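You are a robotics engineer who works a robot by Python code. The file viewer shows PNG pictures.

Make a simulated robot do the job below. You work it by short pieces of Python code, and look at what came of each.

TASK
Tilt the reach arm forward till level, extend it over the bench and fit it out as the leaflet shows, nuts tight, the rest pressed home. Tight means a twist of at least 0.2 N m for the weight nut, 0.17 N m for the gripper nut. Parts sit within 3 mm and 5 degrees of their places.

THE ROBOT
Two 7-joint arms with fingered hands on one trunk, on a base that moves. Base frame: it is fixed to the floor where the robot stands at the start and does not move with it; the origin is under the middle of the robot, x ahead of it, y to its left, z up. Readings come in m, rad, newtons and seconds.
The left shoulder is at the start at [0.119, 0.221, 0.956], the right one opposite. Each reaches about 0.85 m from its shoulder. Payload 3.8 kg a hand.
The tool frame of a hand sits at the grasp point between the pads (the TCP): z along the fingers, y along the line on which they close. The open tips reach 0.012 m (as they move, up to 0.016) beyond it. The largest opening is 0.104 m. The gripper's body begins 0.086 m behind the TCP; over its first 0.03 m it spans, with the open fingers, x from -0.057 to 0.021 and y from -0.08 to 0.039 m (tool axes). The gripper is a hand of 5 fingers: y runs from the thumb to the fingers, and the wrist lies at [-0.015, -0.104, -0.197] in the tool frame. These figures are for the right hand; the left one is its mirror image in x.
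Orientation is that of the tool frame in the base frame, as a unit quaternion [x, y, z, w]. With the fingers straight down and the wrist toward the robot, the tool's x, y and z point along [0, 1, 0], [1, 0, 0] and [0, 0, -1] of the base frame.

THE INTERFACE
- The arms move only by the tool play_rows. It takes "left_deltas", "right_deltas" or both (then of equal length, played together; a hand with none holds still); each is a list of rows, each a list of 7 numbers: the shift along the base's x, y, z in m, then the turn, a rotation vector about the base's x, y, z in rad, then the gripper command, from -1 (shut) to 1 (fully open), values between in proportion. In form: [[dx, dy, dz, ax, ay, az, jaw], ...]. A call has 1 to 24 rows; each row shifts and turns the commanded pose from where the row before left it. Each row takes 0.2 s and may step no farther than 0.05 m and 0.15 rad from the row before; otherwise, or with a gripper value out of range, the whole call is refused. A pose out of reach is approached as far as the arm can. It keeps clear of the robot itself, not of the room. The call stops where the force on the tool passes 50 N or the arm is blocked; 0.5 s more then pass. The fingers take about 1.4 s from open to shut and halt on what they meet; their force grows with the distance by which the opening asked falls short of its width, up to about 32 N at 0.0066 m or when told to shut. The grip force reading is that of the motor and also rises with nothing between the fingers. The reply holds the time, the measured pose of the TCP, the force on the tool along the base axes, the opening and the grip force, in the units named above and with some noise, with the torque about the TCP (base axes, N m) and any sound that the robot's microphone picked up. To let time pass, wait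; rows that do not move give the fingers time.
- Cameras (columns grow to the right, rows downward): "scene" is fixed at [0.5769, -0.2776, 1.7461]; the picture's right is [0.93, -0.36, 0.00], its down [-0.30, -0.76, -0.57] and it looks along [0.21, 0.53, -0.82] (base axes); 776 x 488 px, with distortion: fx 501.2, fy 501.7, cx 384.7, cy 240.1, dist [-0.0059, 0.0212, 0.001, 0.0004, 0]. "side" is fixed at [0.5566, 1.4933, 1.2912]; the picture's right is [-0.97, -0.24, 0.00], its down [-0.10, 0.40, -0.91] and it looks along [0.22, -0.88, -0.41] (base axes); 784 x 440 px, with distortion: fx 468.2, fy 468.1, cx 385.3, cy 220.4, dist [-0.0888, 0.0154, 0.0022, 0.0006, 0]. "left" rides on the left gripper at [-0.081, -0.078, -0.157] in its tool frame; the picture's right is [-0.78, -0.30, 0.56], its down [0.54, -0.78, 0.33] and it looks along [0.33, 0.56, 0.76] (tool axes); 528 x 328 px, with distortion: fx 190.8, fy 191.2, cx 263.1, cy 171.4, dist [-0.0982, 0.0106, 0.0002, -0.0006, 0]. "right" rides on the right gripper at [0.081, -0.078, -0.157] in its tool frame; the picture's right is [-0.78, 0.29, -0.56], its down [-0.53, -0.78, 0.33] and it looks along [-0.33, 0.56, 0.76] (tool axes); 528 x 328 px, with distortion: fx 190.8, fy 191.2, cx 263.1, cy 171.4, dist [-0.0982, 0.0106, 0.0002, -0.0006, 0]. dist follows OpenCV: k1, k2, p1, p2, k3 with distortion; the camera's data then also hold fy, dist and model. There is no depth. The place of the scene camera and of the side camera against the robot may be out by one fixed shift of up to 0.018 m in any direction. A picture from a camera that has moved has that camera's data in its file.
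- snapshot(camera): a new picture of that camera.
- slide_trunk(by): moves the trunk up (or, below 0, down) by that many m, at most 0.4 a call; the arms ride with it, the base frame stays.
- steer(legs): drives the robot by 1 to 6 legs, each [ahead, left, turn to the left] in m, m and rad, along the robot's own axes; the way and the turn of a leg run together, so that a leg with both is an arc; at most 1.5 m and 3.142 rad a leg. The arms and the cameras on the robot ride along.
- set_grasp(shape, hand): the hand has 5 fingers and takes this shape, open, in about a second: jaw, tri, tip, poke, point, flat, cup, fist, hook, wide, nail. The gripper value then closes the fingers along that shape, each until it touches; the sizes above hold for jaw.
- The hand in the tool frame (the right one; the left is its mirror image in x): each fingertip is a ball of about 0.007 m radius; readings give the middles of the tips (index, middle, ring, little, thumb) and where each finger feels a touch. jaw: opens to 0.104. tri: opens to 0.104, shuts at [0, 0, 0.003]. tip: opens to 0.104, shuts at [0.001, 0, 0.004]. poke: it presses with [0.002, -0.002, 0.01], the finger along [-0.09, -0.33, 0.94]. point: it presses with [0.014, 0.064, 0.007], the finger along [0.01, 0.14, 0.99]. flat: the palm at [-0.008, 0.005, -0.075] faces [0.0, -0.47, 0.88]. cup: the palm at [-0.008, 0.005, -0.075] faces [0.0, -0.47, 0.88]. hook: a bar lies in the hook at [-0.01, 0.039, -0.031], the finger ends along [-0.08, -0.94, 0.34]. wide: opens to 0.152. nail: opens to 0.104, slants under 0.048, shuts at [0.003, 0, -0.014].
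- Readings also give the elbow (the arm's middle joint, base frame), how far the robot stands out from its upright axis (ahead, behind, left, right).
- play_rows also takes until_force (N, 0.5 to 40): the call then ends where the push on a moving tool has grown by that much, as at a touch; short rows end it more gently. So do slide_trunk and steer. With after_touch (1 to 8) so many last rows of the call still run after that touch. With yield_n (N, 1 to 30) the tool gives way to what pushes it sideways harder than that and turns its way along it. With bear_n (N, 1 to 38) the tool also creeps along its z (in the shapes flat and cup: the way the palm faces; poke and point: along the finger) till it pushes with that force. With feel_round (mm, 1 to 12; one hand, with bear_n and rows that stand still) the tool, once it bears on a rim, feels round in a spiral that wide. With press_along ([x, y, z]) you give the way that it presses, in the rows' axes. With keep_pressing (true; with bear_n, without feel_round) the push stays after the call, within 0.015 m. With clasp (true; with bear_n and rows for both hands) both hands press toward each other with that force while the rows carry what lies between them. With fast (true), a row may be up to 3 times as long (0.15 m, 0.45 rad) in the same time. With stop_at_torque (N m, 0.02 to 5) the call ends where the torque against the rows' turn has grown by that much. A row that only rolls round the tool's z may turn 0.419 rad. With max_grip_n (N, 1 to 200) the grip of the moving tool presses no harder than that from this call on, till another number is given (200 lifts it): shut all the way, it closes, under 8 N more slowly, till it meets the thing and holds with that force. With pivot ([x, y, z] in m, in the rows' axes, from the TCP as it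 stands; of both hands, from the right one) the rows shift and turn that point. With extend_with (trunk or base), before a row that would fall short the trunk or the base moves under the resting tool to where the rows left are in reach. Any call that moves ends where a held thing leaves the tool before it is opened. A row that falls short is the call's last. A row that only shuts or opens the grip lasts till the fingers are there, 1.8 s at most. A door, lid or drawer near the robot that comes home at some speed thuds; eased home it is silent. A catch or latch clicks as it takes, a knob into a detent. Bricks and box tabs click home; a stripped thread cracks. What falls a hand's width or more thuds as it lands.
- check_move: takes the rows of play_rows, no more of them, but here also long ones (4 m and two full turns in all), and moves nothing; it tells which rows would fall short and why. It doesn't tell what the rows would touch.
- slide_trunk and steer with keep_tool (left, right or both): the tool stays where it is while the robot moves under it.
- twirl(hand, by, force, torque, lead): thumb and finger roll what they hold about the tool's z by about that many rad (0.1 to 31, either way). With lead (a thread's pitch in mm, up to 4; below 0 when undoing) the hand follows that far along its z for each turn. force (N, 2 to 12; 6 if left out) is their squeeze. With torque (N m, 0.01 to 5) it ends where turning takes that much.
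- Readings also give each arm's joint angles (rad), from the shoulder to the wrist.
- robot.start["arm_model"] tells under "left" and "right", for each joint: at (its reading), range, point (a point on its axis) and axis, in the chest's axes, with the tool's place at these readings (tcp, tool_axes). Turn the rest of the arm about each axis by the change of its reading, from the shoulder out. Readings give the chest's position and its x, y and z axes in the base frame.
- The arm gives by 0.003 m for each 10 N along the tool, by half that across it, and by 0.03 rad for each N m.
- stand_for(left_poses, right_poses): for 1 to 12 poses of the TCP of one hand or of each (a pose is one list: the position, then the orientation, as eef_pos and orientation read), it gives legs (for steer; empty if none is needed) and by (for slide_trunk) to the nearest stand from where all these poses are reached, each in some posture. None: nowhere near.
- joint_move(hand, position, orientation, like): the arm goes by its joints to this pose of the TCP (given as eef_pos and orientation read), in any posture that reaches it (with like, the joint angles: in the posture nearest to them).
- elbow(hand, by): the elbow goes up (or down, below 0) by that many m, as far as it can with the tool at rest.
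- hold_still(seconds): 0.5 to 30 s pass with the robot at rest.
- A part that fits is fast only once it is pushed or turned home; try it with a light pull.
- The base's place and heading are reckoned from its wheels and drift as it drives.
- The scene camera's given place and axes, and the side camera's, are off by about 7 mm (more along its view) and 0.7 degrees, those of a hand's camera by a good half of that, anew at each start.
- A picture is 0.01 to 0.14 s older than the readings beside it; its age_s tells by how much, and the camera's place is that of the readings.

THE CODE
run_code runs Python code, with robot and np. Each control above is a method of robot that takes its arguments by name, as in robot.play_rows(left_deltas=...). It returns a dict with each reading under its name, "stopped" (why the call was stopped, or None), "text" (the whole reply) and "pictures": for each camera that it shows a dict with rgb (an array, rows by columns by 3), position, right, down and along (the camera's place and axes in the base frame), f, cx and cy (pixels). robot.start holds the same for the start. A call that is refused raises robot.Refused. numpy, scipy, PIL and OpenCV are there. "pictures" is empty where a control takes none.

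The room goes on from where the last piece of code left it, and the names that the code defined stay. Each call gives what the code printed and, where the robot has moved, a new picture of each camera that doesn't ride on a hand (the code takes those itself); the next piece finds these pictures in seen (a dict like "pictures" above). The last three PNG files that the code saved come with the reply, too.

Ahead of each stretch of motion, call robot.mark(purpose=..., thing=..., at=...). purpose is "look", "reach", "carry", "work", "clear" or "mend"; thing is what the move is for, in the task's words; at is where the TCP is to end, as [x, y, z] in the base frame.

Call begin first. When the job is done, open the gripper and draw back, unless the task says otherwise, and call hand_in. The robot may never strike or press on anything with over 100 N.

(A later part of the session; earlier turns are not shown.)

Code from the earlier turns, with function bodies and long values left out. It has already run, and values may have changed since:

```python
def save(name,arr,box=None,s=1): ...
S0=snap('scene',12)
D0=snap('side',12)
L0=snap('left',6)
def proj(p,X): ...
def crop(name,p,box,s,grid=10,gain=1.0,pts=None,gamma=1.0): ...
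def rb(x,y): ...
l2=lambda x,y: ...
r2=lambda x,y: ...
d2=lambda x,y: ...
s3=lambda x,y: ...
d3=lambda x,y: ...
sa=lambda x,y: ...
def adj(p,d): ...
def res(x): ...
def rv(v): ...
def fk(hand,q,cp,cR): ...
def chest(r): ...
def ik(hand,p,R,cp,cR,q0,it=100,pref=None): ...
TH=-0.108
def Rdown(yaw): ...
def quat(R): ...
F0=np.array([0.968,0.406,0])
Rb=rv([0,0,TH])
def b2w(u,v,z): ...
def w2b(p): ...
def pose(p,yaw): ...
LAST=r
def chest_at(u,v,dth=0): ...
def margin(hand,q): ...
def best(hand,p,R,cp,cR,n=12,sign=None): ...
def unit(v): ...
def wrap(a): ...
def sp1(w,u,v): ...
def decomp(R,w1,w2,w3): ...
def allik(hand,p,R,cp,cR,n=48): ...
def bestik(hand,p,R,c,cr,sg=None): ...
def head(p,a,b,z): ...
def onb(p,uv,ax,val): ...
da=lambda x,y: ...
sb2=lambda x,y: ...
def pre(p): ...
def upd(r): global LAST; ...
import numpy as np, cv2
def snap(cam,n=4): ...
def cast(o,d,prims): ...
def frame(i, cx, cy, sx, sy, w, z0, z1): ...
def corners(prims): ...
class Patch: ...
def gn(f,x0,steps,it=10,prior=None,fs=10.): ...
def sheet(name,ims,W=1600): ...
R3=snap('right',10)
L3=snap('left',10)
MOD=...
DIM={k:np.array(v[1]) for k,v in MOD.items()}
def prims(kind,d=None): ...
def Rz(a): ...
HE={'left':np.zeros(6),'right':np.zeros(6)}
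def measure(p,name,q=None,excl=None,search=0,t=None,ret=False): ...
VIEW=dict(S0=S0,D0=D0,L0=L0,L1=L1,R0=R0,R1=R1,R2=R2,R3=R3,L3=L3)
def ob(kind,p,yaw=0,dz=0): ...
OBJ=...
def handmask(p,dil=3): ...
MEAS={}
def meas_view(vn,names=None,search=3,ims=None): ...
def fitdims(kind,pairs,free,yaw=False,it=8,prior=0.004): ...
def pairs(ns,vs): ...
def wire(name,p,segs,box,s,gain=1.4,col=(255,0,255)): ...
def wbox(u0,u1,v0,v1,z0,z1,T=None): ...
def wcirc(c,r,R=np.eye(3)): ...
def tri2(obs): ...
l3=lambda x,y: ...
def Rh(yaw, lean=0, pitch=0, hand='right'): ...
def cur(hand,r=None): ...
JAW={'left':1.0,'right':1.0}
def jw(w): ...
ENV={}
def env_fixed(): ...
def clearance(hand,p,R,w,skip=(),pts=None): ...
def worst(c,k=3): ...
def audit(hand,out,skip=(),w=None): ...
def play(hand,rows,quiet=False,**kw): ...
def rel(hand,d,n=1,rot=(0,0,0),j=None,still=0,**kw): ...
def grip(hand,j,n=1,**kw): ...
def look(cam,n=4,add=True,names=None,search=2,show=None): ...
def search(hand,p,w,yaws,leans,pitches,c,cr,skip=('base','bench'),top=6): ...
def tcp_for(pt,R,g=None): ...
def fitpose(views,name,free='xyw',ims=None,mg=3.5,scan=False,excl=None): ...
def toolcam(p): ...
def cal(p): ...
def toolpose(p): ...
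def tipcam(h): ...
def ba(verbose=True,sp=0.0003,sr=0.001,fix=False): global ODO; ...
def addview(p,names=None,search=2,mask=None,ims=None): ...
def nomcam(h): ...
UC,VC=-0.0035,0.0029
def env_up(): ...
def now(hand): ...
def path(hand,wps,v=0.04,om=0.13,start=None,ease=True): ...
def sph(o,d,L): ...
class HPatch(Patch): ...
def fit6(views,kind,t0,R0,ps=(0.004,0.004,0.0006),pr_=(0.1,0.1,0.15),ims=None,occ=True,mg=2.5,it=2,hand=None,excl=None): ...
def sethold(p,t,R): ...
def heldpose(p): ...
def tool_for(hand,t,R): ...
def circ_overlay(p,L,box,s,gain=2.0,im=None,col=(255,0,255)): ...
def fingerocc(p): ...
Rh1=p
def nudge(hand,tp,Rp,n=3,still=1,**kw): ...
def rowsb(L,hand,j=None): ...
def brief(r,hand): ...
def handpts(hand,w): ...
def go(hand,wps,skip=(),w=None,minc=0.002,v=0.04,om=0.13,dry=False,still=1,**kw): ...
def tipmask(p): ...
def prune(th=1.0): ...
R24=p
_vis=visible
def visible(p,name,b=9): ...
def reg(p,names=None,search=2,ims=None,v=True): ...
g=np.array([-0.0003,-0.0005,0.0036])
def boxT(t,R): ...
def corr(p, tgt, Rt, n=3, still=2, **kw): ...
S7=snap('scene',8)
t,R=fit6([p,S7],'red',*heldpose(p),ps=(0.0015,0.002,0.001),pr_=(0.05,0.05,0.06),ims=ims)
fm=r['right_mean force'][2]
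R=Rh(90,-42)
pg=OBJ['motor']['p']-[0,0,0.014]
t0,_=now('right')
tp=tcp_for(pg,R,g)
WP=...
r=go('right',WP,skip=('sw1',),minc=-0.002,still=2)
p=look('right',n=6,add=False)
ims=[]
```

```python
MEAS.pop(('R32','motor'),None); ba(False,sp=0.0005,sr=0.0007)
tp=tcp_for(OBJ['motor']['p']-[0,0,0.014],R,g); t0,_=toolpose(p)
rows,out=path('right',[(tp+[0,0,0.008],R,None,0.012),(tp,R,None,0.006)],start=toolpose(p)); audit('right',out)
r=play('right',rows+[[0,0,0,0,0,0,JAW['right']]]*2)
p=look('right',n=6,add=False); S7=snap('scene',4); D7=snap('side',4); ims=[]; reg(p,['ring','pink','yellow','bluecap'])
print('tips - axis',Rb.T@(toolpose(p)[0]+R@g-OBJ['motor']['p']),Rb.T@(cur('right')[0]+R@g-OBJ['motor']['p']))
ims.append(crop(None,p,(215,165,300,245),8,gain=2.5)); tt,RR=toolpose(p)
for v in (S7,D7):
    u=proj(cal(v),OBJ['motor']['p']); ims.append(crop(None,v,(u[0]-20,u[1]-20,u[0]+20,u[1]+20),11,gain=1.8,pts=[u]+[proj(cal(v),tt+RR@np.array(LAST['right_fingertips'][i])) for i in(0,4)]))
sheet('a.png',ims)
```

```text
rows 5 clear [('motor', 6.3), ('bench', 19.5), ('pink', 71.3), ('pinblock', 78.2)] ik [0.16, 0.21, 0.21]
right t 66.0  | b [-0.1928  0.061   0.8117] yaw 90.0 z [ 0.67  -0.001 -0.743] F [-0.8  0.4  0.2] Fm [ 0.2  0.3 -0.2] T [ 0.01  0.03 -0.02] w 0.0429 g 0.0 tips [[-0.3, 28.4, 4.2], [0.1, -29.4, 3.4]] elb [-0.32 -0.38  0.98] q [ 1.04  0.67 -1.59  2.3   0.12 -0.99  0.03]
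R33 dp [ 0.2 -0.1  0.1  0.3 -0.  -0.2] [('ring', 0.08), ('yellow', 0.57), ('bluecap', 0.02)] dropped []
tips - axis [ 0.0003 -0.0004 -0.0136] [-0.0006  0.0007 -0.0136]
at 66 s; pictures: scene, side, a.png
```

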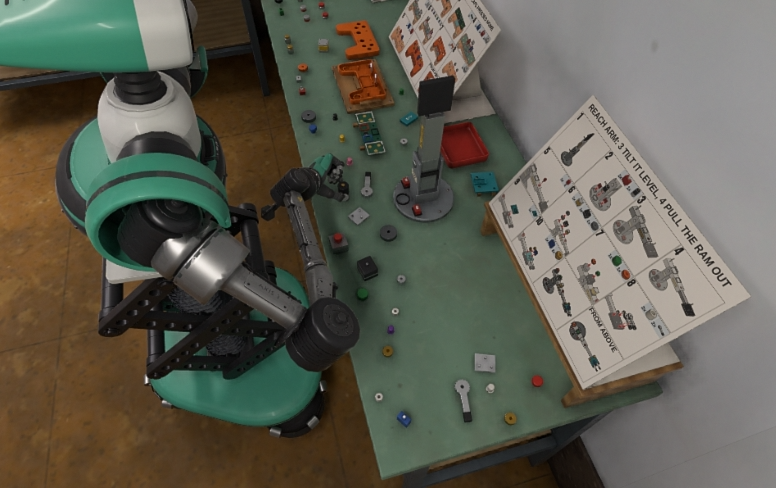

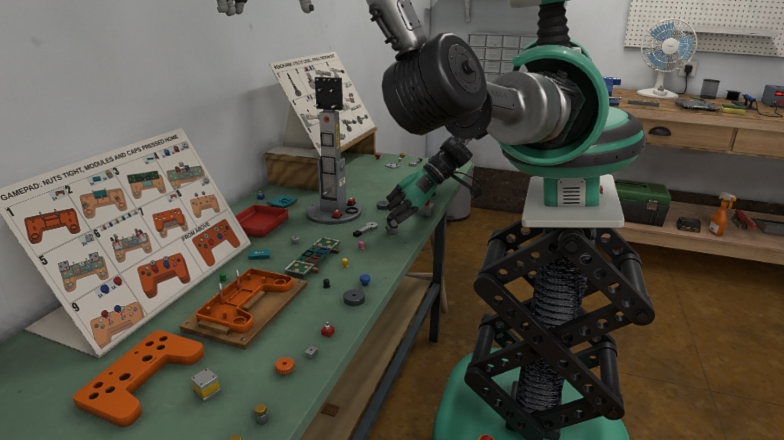

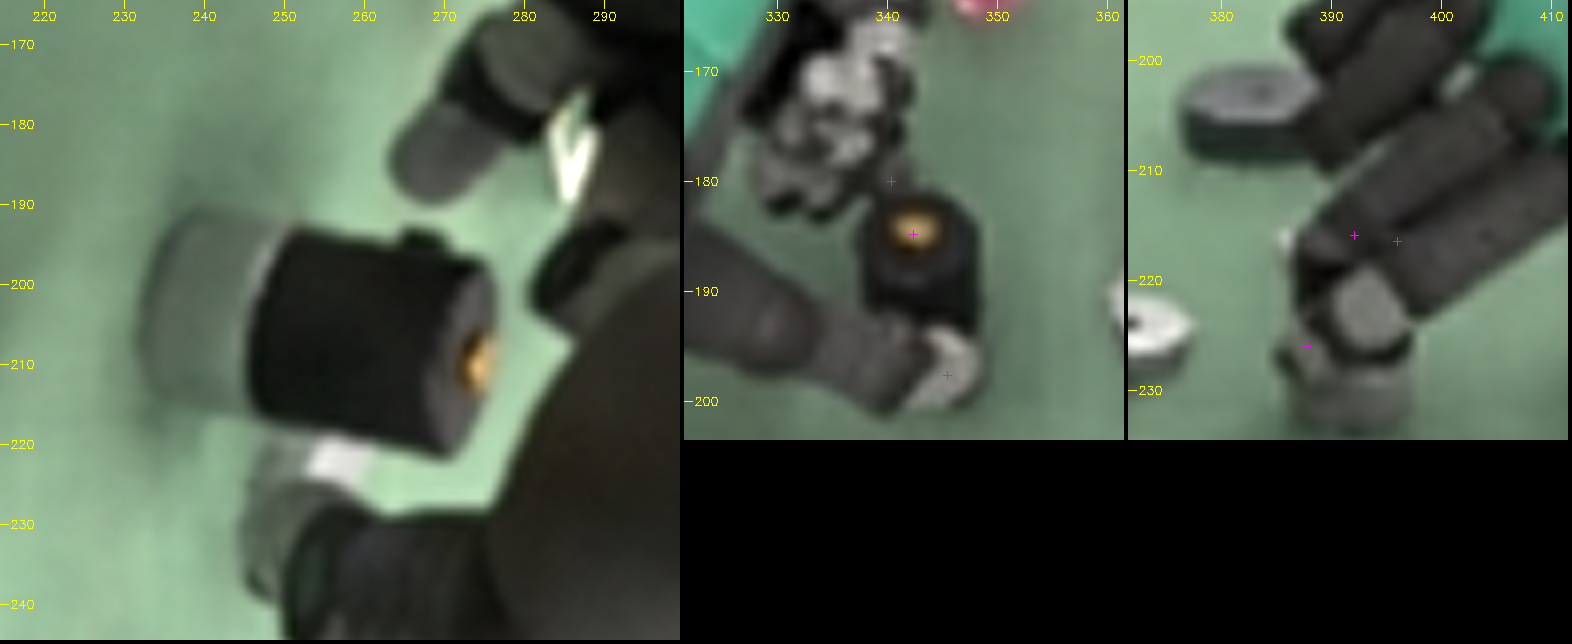

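```python
r=grip('right',-1,max_grip_n=14)
p=look('right',n=8,add=False); S7=snap('scene',6); ims=[]; reg(p,['ring','yellow','bluecap'])
t,R=fit6([p,S7],'motor',OBJ['motor']['p'],Rz(TH),ps=(0.0015,0.002,0.0005),pr_=(0.05,0.05,0.001),ims=ims); sethold(p,t,R)
ims.append(crop(None,p,(215,165,300,245),8,gain=2.5)); sheet('a.png',ims)
```

```text
right t 67.7  | b [-0.1925  0.0609  0.8122] yaw 90.0 z [ 0.67  -0.001 -0.743] F [ 0.8 -0.   0.2] Fm [0.  0.  0.1] T [ 0.   -0.02 -0.01] w 0.0241 g 14.0 tips [[1.0, 17.1, 3.2], [0.0, -19.5, 3.1]] elb [-0.32 -0.37  0.98] q [ 1.04  0.67 -1.59  2.3   0.12 -0.99  0.03]
   > right_touch: [[0.0019, 0.0132, 0.0041], -, -, -, [0.0019, -0.0127, 0.0027]]
R34 dp [ 0.1 -0.   0.1  0.4  0.  -0.1] [('ring', 0.12), ('yellow', 0.29), ('bluecap', 0.03)] dropped []
motor at [-0.19    0.0604  0.8226] yaw -0.0 tilt(u,v) [0.1 0.8] rms 4.7 sd [0.18 0.16 0.11] [0.4 0.4 0.1]
in tool [-0.0082  0.0005 -0.0066]
at 68 s; pictures: scene, side, a.png
```

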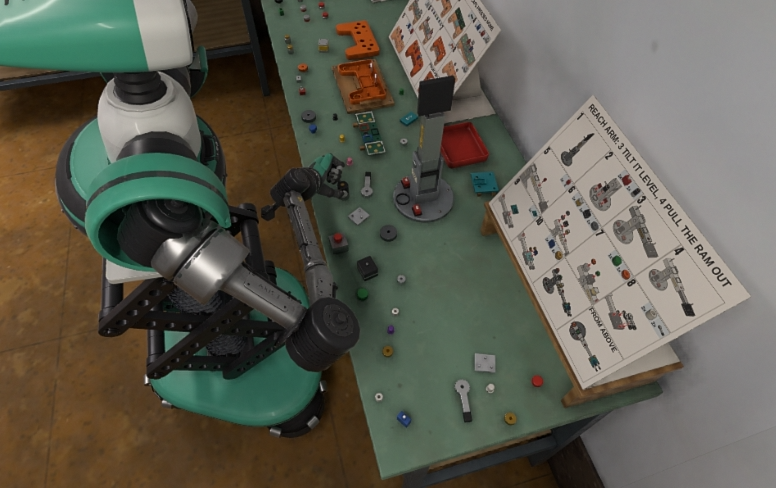

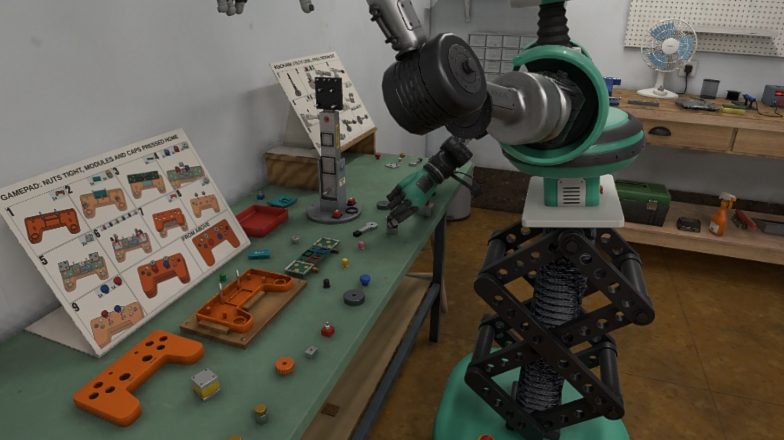

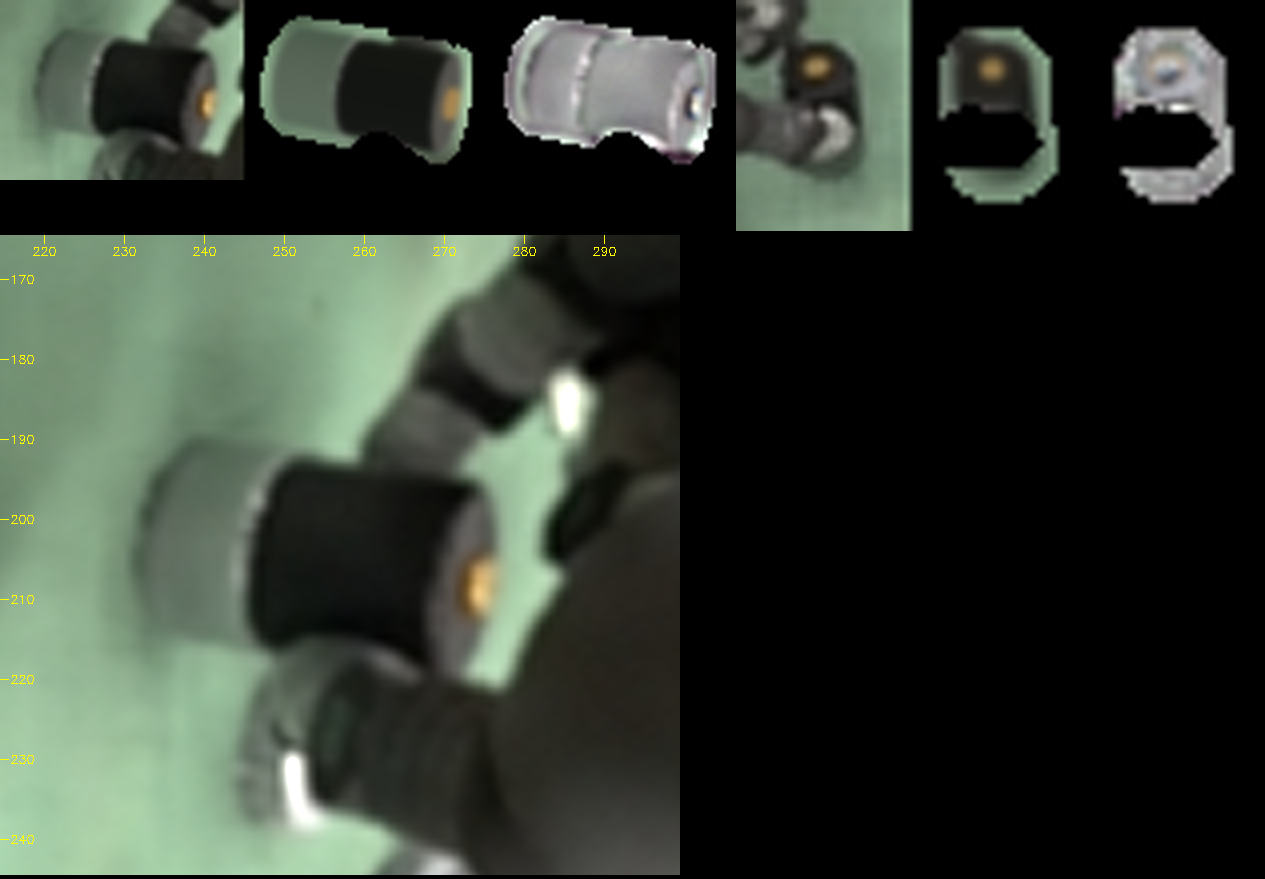

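```python
OBJ['motor']['gone']=True; DIM['motor'][1]=0.0428
ps_=OBJ['ring']['p'].copy(); ps_[2]=0.7967+0.0426+0.004
tp,Rp=tool_for('right',ps_,Rz(TH)); t0,_=toolpose(p)
robot.mark(purpose="carry",thing="black motor to the round socket on the base",at=(tp-[0,0,0.008]).tolist())
r=go('right',[(t0+[0,0,0.03],None,None,0.02),(tp+Rb@[-0.02,0.004,0.014],Rp,None,0.035),(tp+[0,0,0.006],Rp,None,0.012),(tp,Rp,None,0.006)],w=0.026,still=2)
p=look('right',n=8,add=False); S7=snap('scene',6); D7=snap('side',6); ims=[]; 
MOD['seat']=(lambda d:[('box',0,0,0,DIM['red'][0],DIM['red'][1],-0.010,0),('box',1,0,0,0.0079,0.0046,0,0.0034)]+frame(2,0,0,0.0205,0.013,0.0022,-0.014,-0.010),[0.]); DIM['seat']=np.zeros(1)
OBJ['sw1']['kind']=OBJ['sw2']['kind']='seat'
for vn in('R27','R28','R29','R30','R31','R32','R33'): meas_view(vn,['sw2'],1)
reg(p,['sw1','sw2','pink','yellow','weight1'],ims=ims)
t,R=fit6([p,S7],'motor',*heldpose(p),ps=(0.0015,0.002,0.0007),pr_=(0.05,0.05,0.001),ims=ims); print('bottom-ring',w2b(t-R[:,2]*0.0426)-w2b(OBJ['ring']['p']))
ims.append(wire(None,p,wcirc(OBJ['ring']['p'],0.0143)+wcirc(t-R[:,2]*0.0426,0.0138,R),(215,165,300,245),8,gain=2.5)); ims.append(crop(None,S7,(385,175,425,215),14,gain=1.8)); sheet('a.png',ims)
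```

```text
rows 10 clear [('tower', 15.0), ('sw2', 20.6), ('sw1', 20.8), ('boom', 22.0)] ik [0.2, 0.24, 0.43, 0.48, 0.48]
right t 70.3  | b [-0.0595  0.0053  0.8336] yaw 89.9 z [ 0.672  0.008 -0.74 ] F [-0.   1.1 -1. ] Fm [ 0.5 -0.1 -0.5] T [ 0.02 -0.02  0.03] w 0.0226 g 14.1 tips [[0.3, 17.0, 2.2], [-1.5, -18.7, 3.4]] elb [-0.31 -0.4   1.04] q [ 1.26  0.8  -1.52  2.04  0.57 -0.64 -0.24]
   > right_touch: [[0.0005, 0.0133, 0.0038], -, -, -, [-0.0002, -0.0125, 0.0022]]
R35 dp [-1.4 -0.6 -0.2 -0.1  0.3  0.3] [('sw2', 0.37), ('pink', 0.07), ('yellow', 0.14), ('weight1', 0.05)] dropped []
motor at [-0.0544  0.0045  0.8436] yaw -0.1 tilt(u,v) [-2.5 -0.6] rms 5.0 sd [0.27 0.21 0.16] [0.5 0.5 0.1]
bottom-ring [0.003  0.0019 0.004 ]
at 70 s; pictures: scene, side, a.png
```

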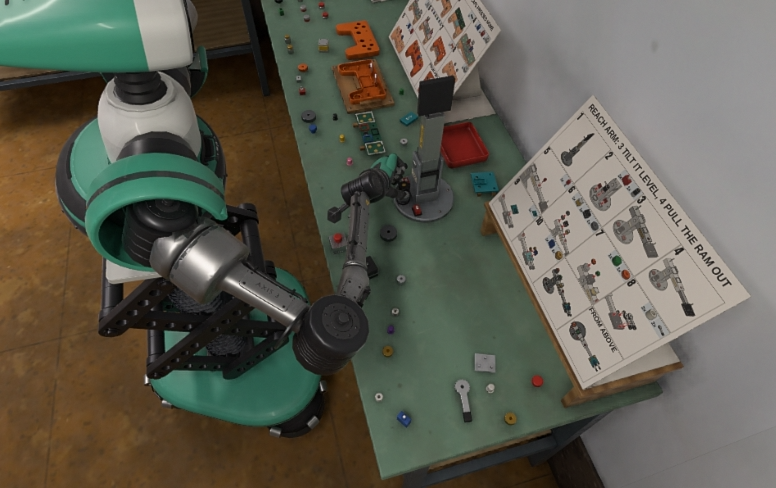

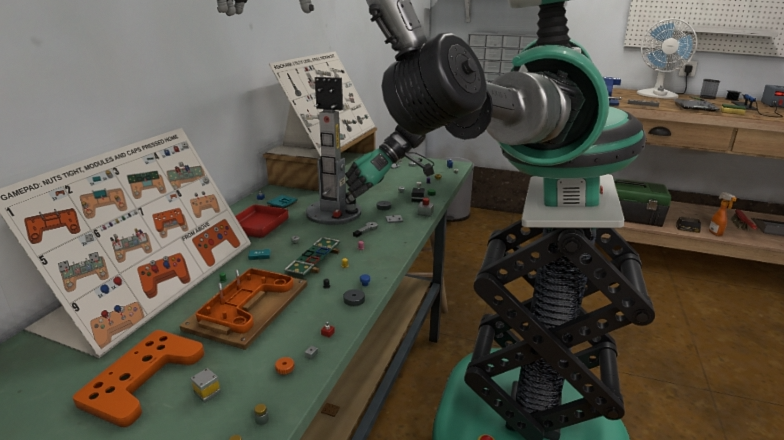

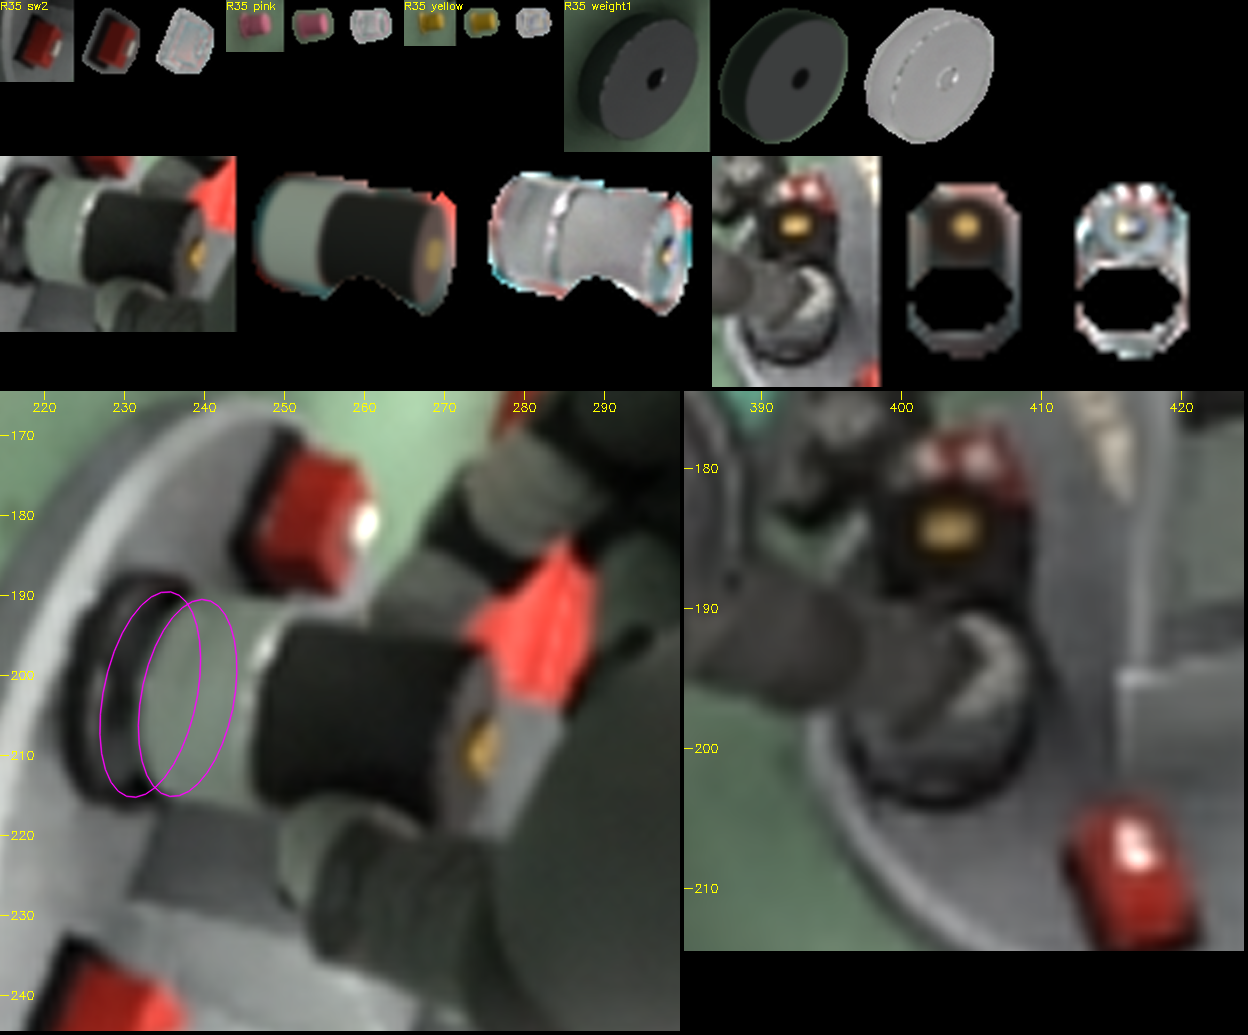

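```python
R=rv(Rb@[0,np.radians(0.8),0])@R; sethold(p,t,R)
ps_=OBJ['ring']['p'].copy(); ps_[2]=0.7967+0.0426+0.002
r=corr(p,ps_,Rz(TH),n=2,still=1)
robot.mark(purpose="work",thing="press the black motor home",at=(cur('right')[0]-[0,0,0.006]).tolist())
r=play('right',rowsb([[0,0,-0.001]]*10,'right'),until_force=4)
p=look('right',n=8,add=False); S7=snap('scene',6); ims=[]
reg(p,['sw2','pink','yellow','weight1'])
t,R=fit6([p,S7],'motor',*heldpose(p),ps=(0.0015,0.002,0.0007),pr_=(0.03,0.03,0.001),ims=ims); print('bottom-ring',w2b(t-R[:,2]*0.0426)-w2b(OBJ['ring']['p']))
ims.append(crop(None,p,(215,165,300,245),8,gain=2.5)); ims.append(crop(None,S7,(385,175,425,215),14,gain=1.8)); sheet('a.png',ims)
```

```text
in tool [-0.0099  0.0008 -0.0056]
corr [-1.5 -1.6 -2.2] [-0.6  1.7  0.1]
right t 71.0  | b [-0.0621  0.0022  0.8314] yaw 90.0 z [ 0.647  0.006 -0.763] F [-0.7  0.  -1. ]  T [ 0.03  0.01 -0.03] w 0.0226 g 14.1 tips [[0.3, 17.0, 2.2], [-1.5, -18.7, 3.4]] elb [-0.3  -0.4   1.04] q [ 1.28  0.8  -1.54  2.03  0.63 -0.64 -0.26]
   > right_touch: [[-0.0002, 0.0126, 0.0037], -, -, -, [0.0004, -0.0126, 0.0026]]
right t 73.5 STOP stopped in row 10 (right hand): the force on the tool changed by as much as was asked; the | b [-0.0608  0.0037  0.8236] yaw 90.1 z [ 0.645  0.008 -0.764] F [ 0.5  2.8 -0.7]  T [-0.01  0.03  0.02] w 0.0226 g 14.1 tips [[0.0, 18.0, 4.7], [-1.0, -17.4, 3.0]] elb [-0.3  -0.4   1.04] q [ 1.26  0.8  -1.54  2.02  0.62 -0.63 -0.26]
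   > right_touch: [[0.0006, 0.0137, 0.0043], -, -, -, [0.0, -0.0129, 0.0019]]
   > heard: snap
R36 dp [ 0.   1.2 -0.1 -0.2 -0.2  0.4] [('sw2', 0.19), ('pink', 0.18), ('yellow', 0.04), ('weight1', 0.17)] dropped []
motor at [-0.0555  0.0025  0.8344] yaw 0.1 tilt(u,v) [0.4 0.1] rms 6.9 sd [0.36 0.29 0.22] [0.7 0.8 0.1]
bottom-ring [-0.0002 -0.0005 -0.0053]
at 73 s; pictures: scene, side, a.png
```

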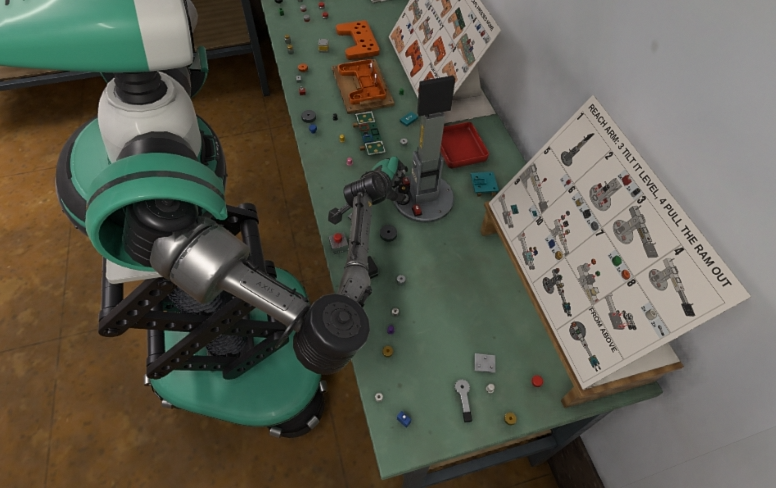

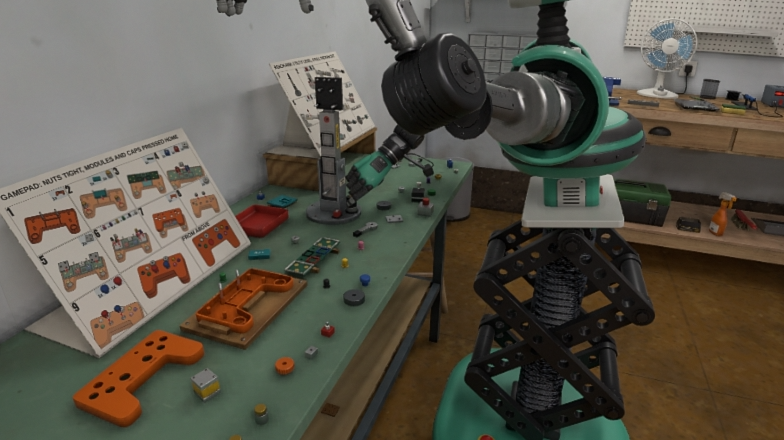

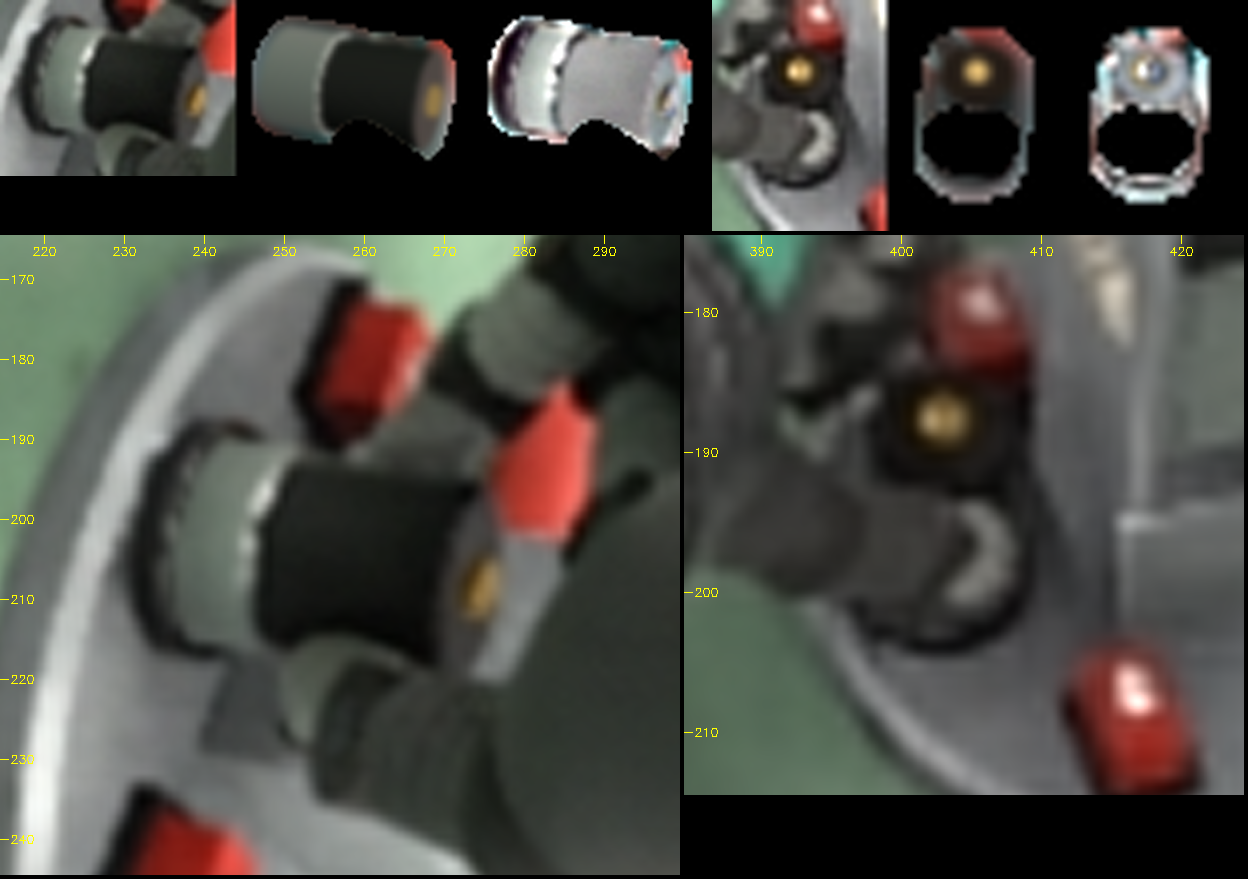

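```python
r=play('right',rowsb([[0,0,0.0012]]*2+[[0,0,0]]*2,'right'))
fm=r['right_mean force'][2]; assert fm<-1.5,fm
robot.mark(purpose="clear",thing="black motor",at=(cur('right')[0]+Rb@[-0.03,0,0.03]).tolist())
r=grip('right',jw(0.040))
OBJ['ring']['gone']=True; OBJ['motor2']=dict(kind='motor',p=OBJ['ring']['p']+[0,0,0.0375],yaw=TH,nomeas=True)
def fitgen(views,model,x0,steps,prior=None,ims=None,mg=3,it=2,excl=None,pose=None,k=None):
    # model(x) -> primitives in the bench frame (or in pose(x))
    x=np.array(x0,float); pose=pose or (lambda x:(Rb,F0))
    for _ in range(it):
        P=[HPatch(cal(v),model(x),*pose(x),mg=mg,excl=(excl[i] if excl else v.get('mask')),ss=3) for i,v in enumerate(views)]
        pr=None if prior is None else np.array(prior,float)
        f=lambda y:np.r_[np.concatenate([pa.res(model(y),*pose(y)) for pa in P]),[] if pr is None else np.repeat((y-x0)/pr*3,16)]
        x,rms,sd=gn(f,x,steps,10,fs=6.)
    if ims is not None:
        for pa in P:
            g_=130/max(20,np.percentile(pa.img[pa.mask],90)); pa.img=pa.img*g_; pa.syn=pa.syn*g_; ims.append(pa.show(k))
    print(np.round(x*1e3,1),'sd',np.round(sd*1e3,1),'rms %.1f'%rms); return x
ims=[]
hx=fitgen([S0,D0,L3,L0,R24],lambda x:[('box',0,x[0],x[1],x[2],x[3],x[4],x[5])],[UC,0.002,0.068,0.008,1.061,1.138],[.0005]*6,ims=ims)
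ims.append(wire(None,L3,wbox(hx[0]-hx[2]/2,hx[0]+hx[2]/2,hx[1]-hx[3]/2,hx[1]+hx[3]/2,hx[4],hx[5]),(450,10,528,100),8,2))
sheet('a.png',ims)
print('pivot',tri2([(Rh1,l3(834,418)),(R3,(69.3,16.5)),(VIEW['R32'],l3(958,897))]))
```

```text
right t 74.3  | b [-0.0608  0.0034  0.824 ] yaw 90.1 z [ 0.643  0.008 -0.766] F [-0.6  3.  -4. ] Fm [ 0.6  3.1 -4.2] T [ 0.   -0.02  0.01] w 0.0224 g 14.0 tips [[0.0, 18.0, 4.7], [0.7, -18.2, 2.0]] elb [-0.3  -0.4   1.04] q [ 1.27  0.8  -1.54  2.02  0.62 -0.63 -0.26]
   > right_touch: [[-0.0001, 0.0147, 0.004], -, -, -, [-0.0004, -0.0124, 0.0022]]
right t 76.2  | b [-0.0615  0.0018  0.8237] yaw 90.0 z [ 0.645  0.006 -0.764] F [-1.  -0.   0.1] Fm [-0.2  0.8 -0.7] T [-0.01  0.01  0.  ] w 0.0395 g 0.1 tips [[0.2, 26.9, 3.7], [-1.3, -28.2, 2.8]] elb [-0.31 -0.4   1.04] q [ 1.26  0.8  -1.54  2.02  0.62 -0.63 -0.26]
[  -2.9    0.4   67.4    9.8 1055.2 1131.5] sd [0.1 0.1 0.3 0.4 0.4 0.2] rms 14.1
pivot (array([-0.0337,  0.0024,  0.9099]), np.float64(0.7))
at 76 s; pictures: scene, side, a.png
```

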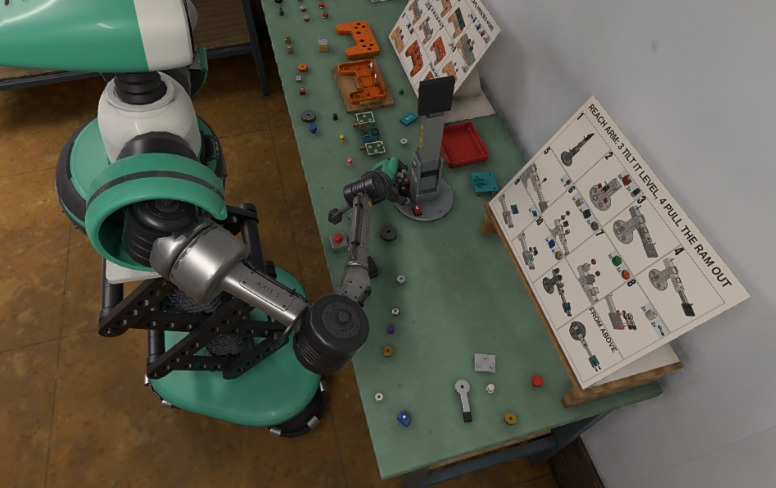

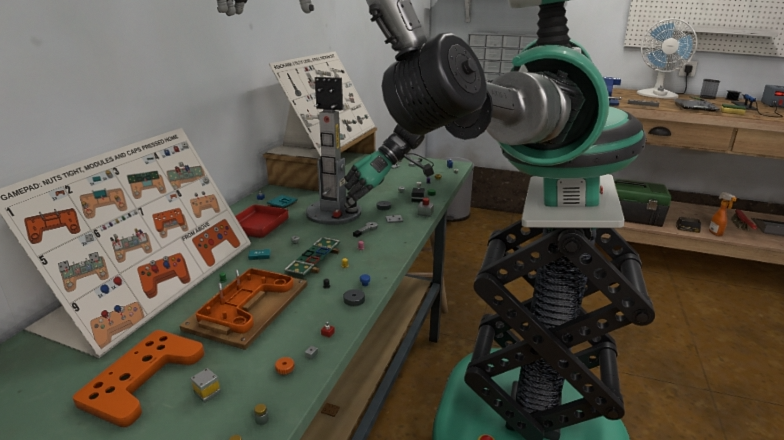

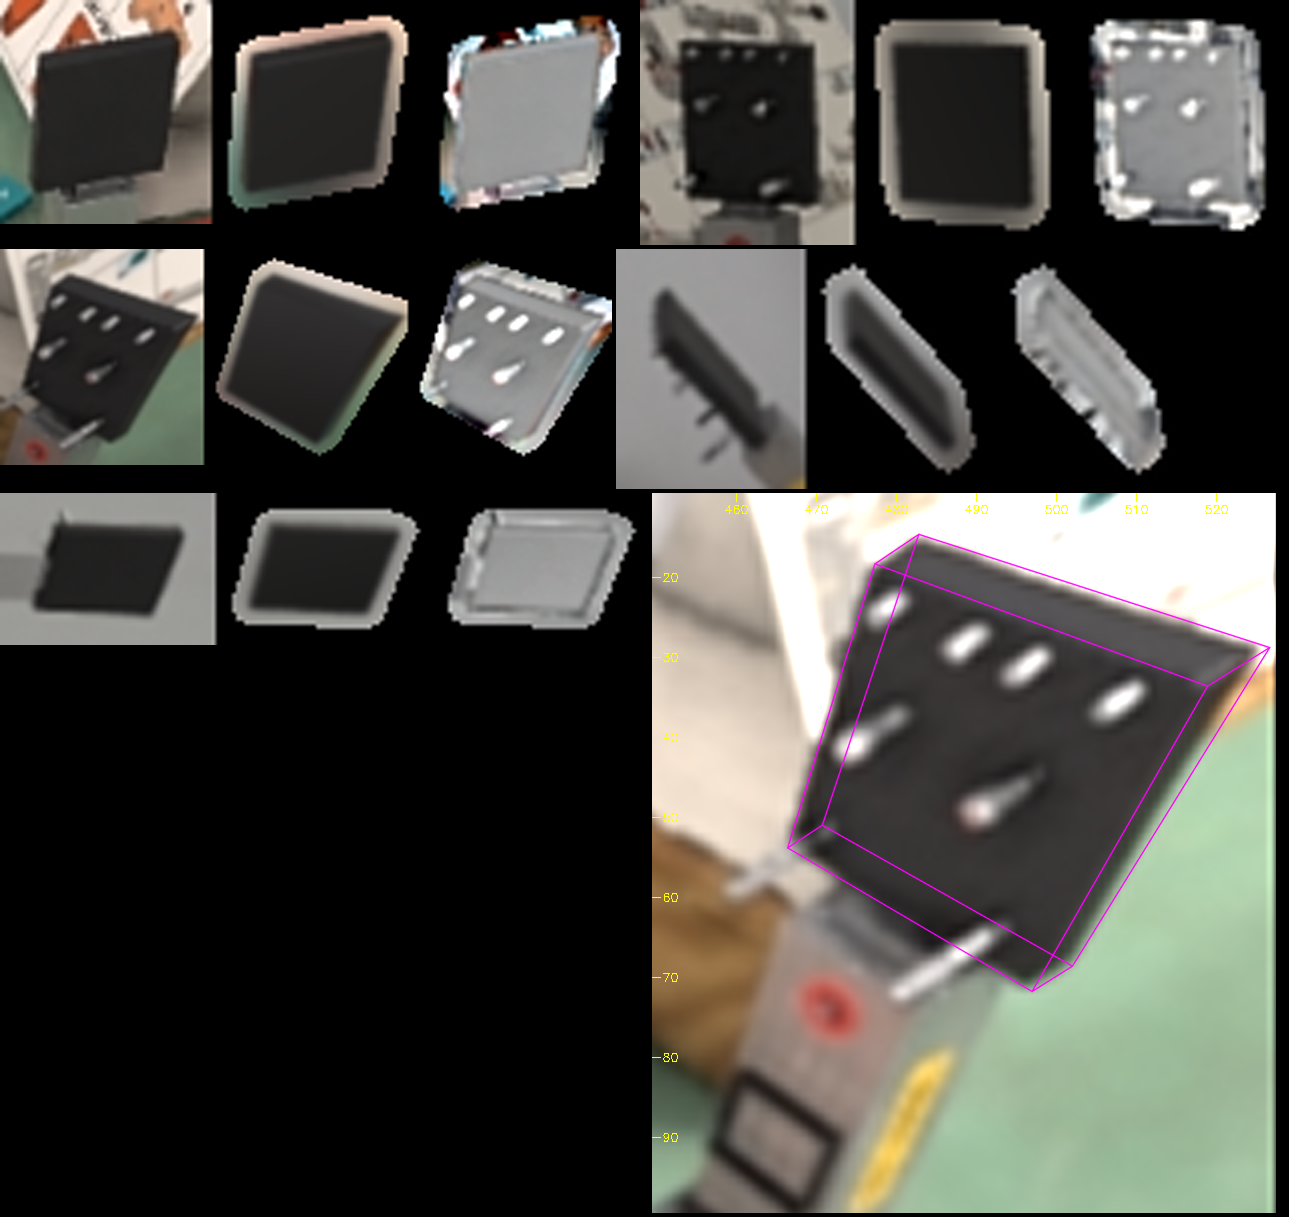

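```python
PV=np.array([-0.003,0.0027,0.910]); GP=np.array([-0.003,0.0006,1.118])
ENV['headp']=(-0.037,0.031,-0.005,0.006,1.055,1.1315); ENV['studs']=(-0.03,0.024,0.005,0.04,1.06,1.11); ENV['boom']=(UC-.021,UC+.021,VC-.018,VC+.022,0.82,1.052)
def arc(a,l0,ext=0):
    Rx=rv([np.radians(a),0,0]); pt=PV+Rx@(GP-PV+[0,0,ext]); R=Rb@Rx@Rb.T@Rh(0,l0); return tcp_for(b2w(*pt),R,g),R
c,cr=chest(LAST)
for l0 in(-25,-15,-5):
    print(l0,[np.round(bestik('right',*arc(a,l0,e),c,cr,-1)[0],2).item() for a,e in[(0,0.04),(0,0),(20,0),(45,0),(70,0),(90,0),(90,0.05),(90,0.1)]],bestik('right',*arc(90,l0,0.09),c,cr,-1)[1:],worst(clearance('right',*arc(90,l0,0.09),0.067)))
l0=-18; tp,R=arc(0,l0); t0,R0_=now('right')
WP=[(t0+Rb@[-0.025,0,0.03],None,None,0.02),(b2w(-0.12,-0.03,0.95),Rh(65,-25),jw(0.05)),(b2w(-0.10,-0.02,1.15),Rh(10,-18),jw(0.088)),(tp+Rb@[-0.01,0,0.05],R,jw(0.088)),(tp+[0,0,0.035],R,None,0.015)]
rows=go('right',WP,skip=('motor2',),dry=True)
```

```text
-25 [0.44, 0.46, 0.59, 0.63, 0.67, 0.87, 0.98, 0.89] (array([ 0.3934,  0.8052,  0.0303,  1.4313,  1.8623, -1.0996,  0.1122]), array([0.4952, 0.029 , 0.947 ])) [('shelf', 56.0), ('leaf', 57.1), ('bench', 100.4)]
-15 [0.5, 0.53, 0.71, 0.63, 0.71, 0.95, 0.92, 0.84] (array([ 0.3944,  0.7699,  0.0215,  1.3371,  2.0318, -1.1101,  0.0428]), array([0.4979, 0.0362, 0.9398])) [('shelf', 54.8), ('leaf', 55.9), ('bench', 89.9)]
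-5 [0.56, 0.6, 0.74, 0.62, 0.76, 0.93, 0.87, 0.78] (array([ 0.4092,  0.6534,  0.099 ,  1.2411,  2.0734, -1.1937,  0.0228]), array([0.5082, 0.0592, 0.9208])) [('shelf', 53.5), ('leaf', 54.7), ('white', 75.3)]
rows 19 clear [('headp', 8.5), ('sw2', 14.1), ('sw1', 16.6), ('tower', 18.8)] ik [0.48, 0.29, 0.2, 0.29, 0.51, 0.46, 0.5, 0.5]
check: every row is in reach
right fingertips at the last pose, as now bent (base frame): [[0.991, 0.407, 1.155], [0.961, 0.418, 1.208], [0.956, 0.406, 1.221], [0.955, 0.398, 1.23], [0.936, 0.413, 1.156]]
at 76 s; pictures: scene, side
```

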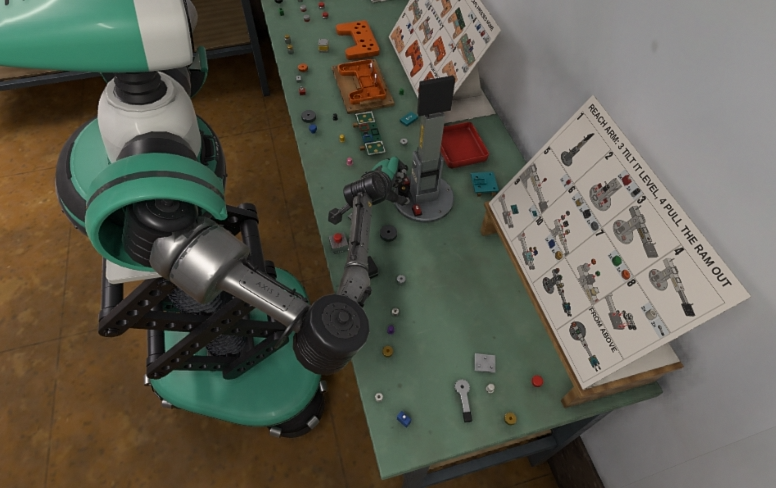

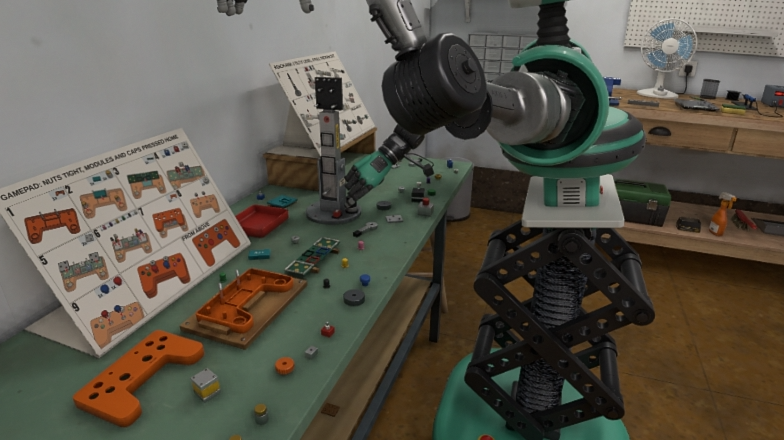

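```python
WP[2]=(b2w(-0.115,-0.02,1.165),Rh(10,-18),jw(0.088)); WP[3]=(tp+Rb@[-0.01,0,0.055],R,jw(0.088))
robot.mark(purpose="reach",thing="reach arm's head plate",at=tp.tolist())
r=go('right',WP,skip=('motor2',),still=2)
p=look('right',n=6,add=False); ims=[]
_vis2=visible
def visible(p,name,b=9): return not OBJ[name].get('nomeas') and _vis(p,name,b) and (p['cam'] not in HE or p.get('old') or np.linalg.norm(OBJ[name]['p']-p['position'])<0.62)
reg(p,['weight1','pink','yellow','green','greynut','spacer1','purple','bluecap'],ims=ims); Rhead=p
hx=fitgen([p,L3,S0,D0],lambda x:[('box',0,x[0],x[1],x[2],x[3],x[4],x[5])],hx,[.0005]*6,ims=ims)
ims.append(wire(None,p,wbox(hx[0]-hx[2]/2,hx[0]+hx[2]/2,hx[1]-hx[3]/2,hx[1]+hx[3]/2,hx[4],hx[5]),(170,150,310,280),6,1.6))
sheet('b.png',ims); save('a.png',np.clip(p['rgb']*1.3,0,255),None,3)
```

```text
rows 19 clear [('sw2', 14.5), ('sw1', 17.0), ('tower', 19.1), ('headp', 20.0)] ik [0.47, 0.28, 0.2, 0.3, 0.45, 0.43, 0.5, 0.5]
right t 80.6  | b [-0.0039  0.0061  1.1581] yaw -0.1 z [-0.007 -0.315 -0.949] F [-0.2  0.8  0.3] Fm [-0.5  0.3 -0.4] T [ 0.02 -0.02 -0.01] w 0.0881 g 0.1 tips [[-0.3, 50.4, 4.4], [0.5, -52.2, 3.8]] elb [-0.25 -0.23  1.27] q [ 2.22  0.17 -1.57  1.31  1.31 -1.74  0.95]
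R37 dp [ 0.4  0.2 -0.3  0.4 -0.4  0.1] [('weight1', 0.11), ('pink', 0.01), ('greynut', 0.16)] dropped []
[  -3.2    0.5   67.    10.4 1055.7 1131.6] sd [0.1 0.2 0.3 0.4 0.4 0.2] rms 14.4
at 81 s; pictures: scene, side, b.png, a.png
```

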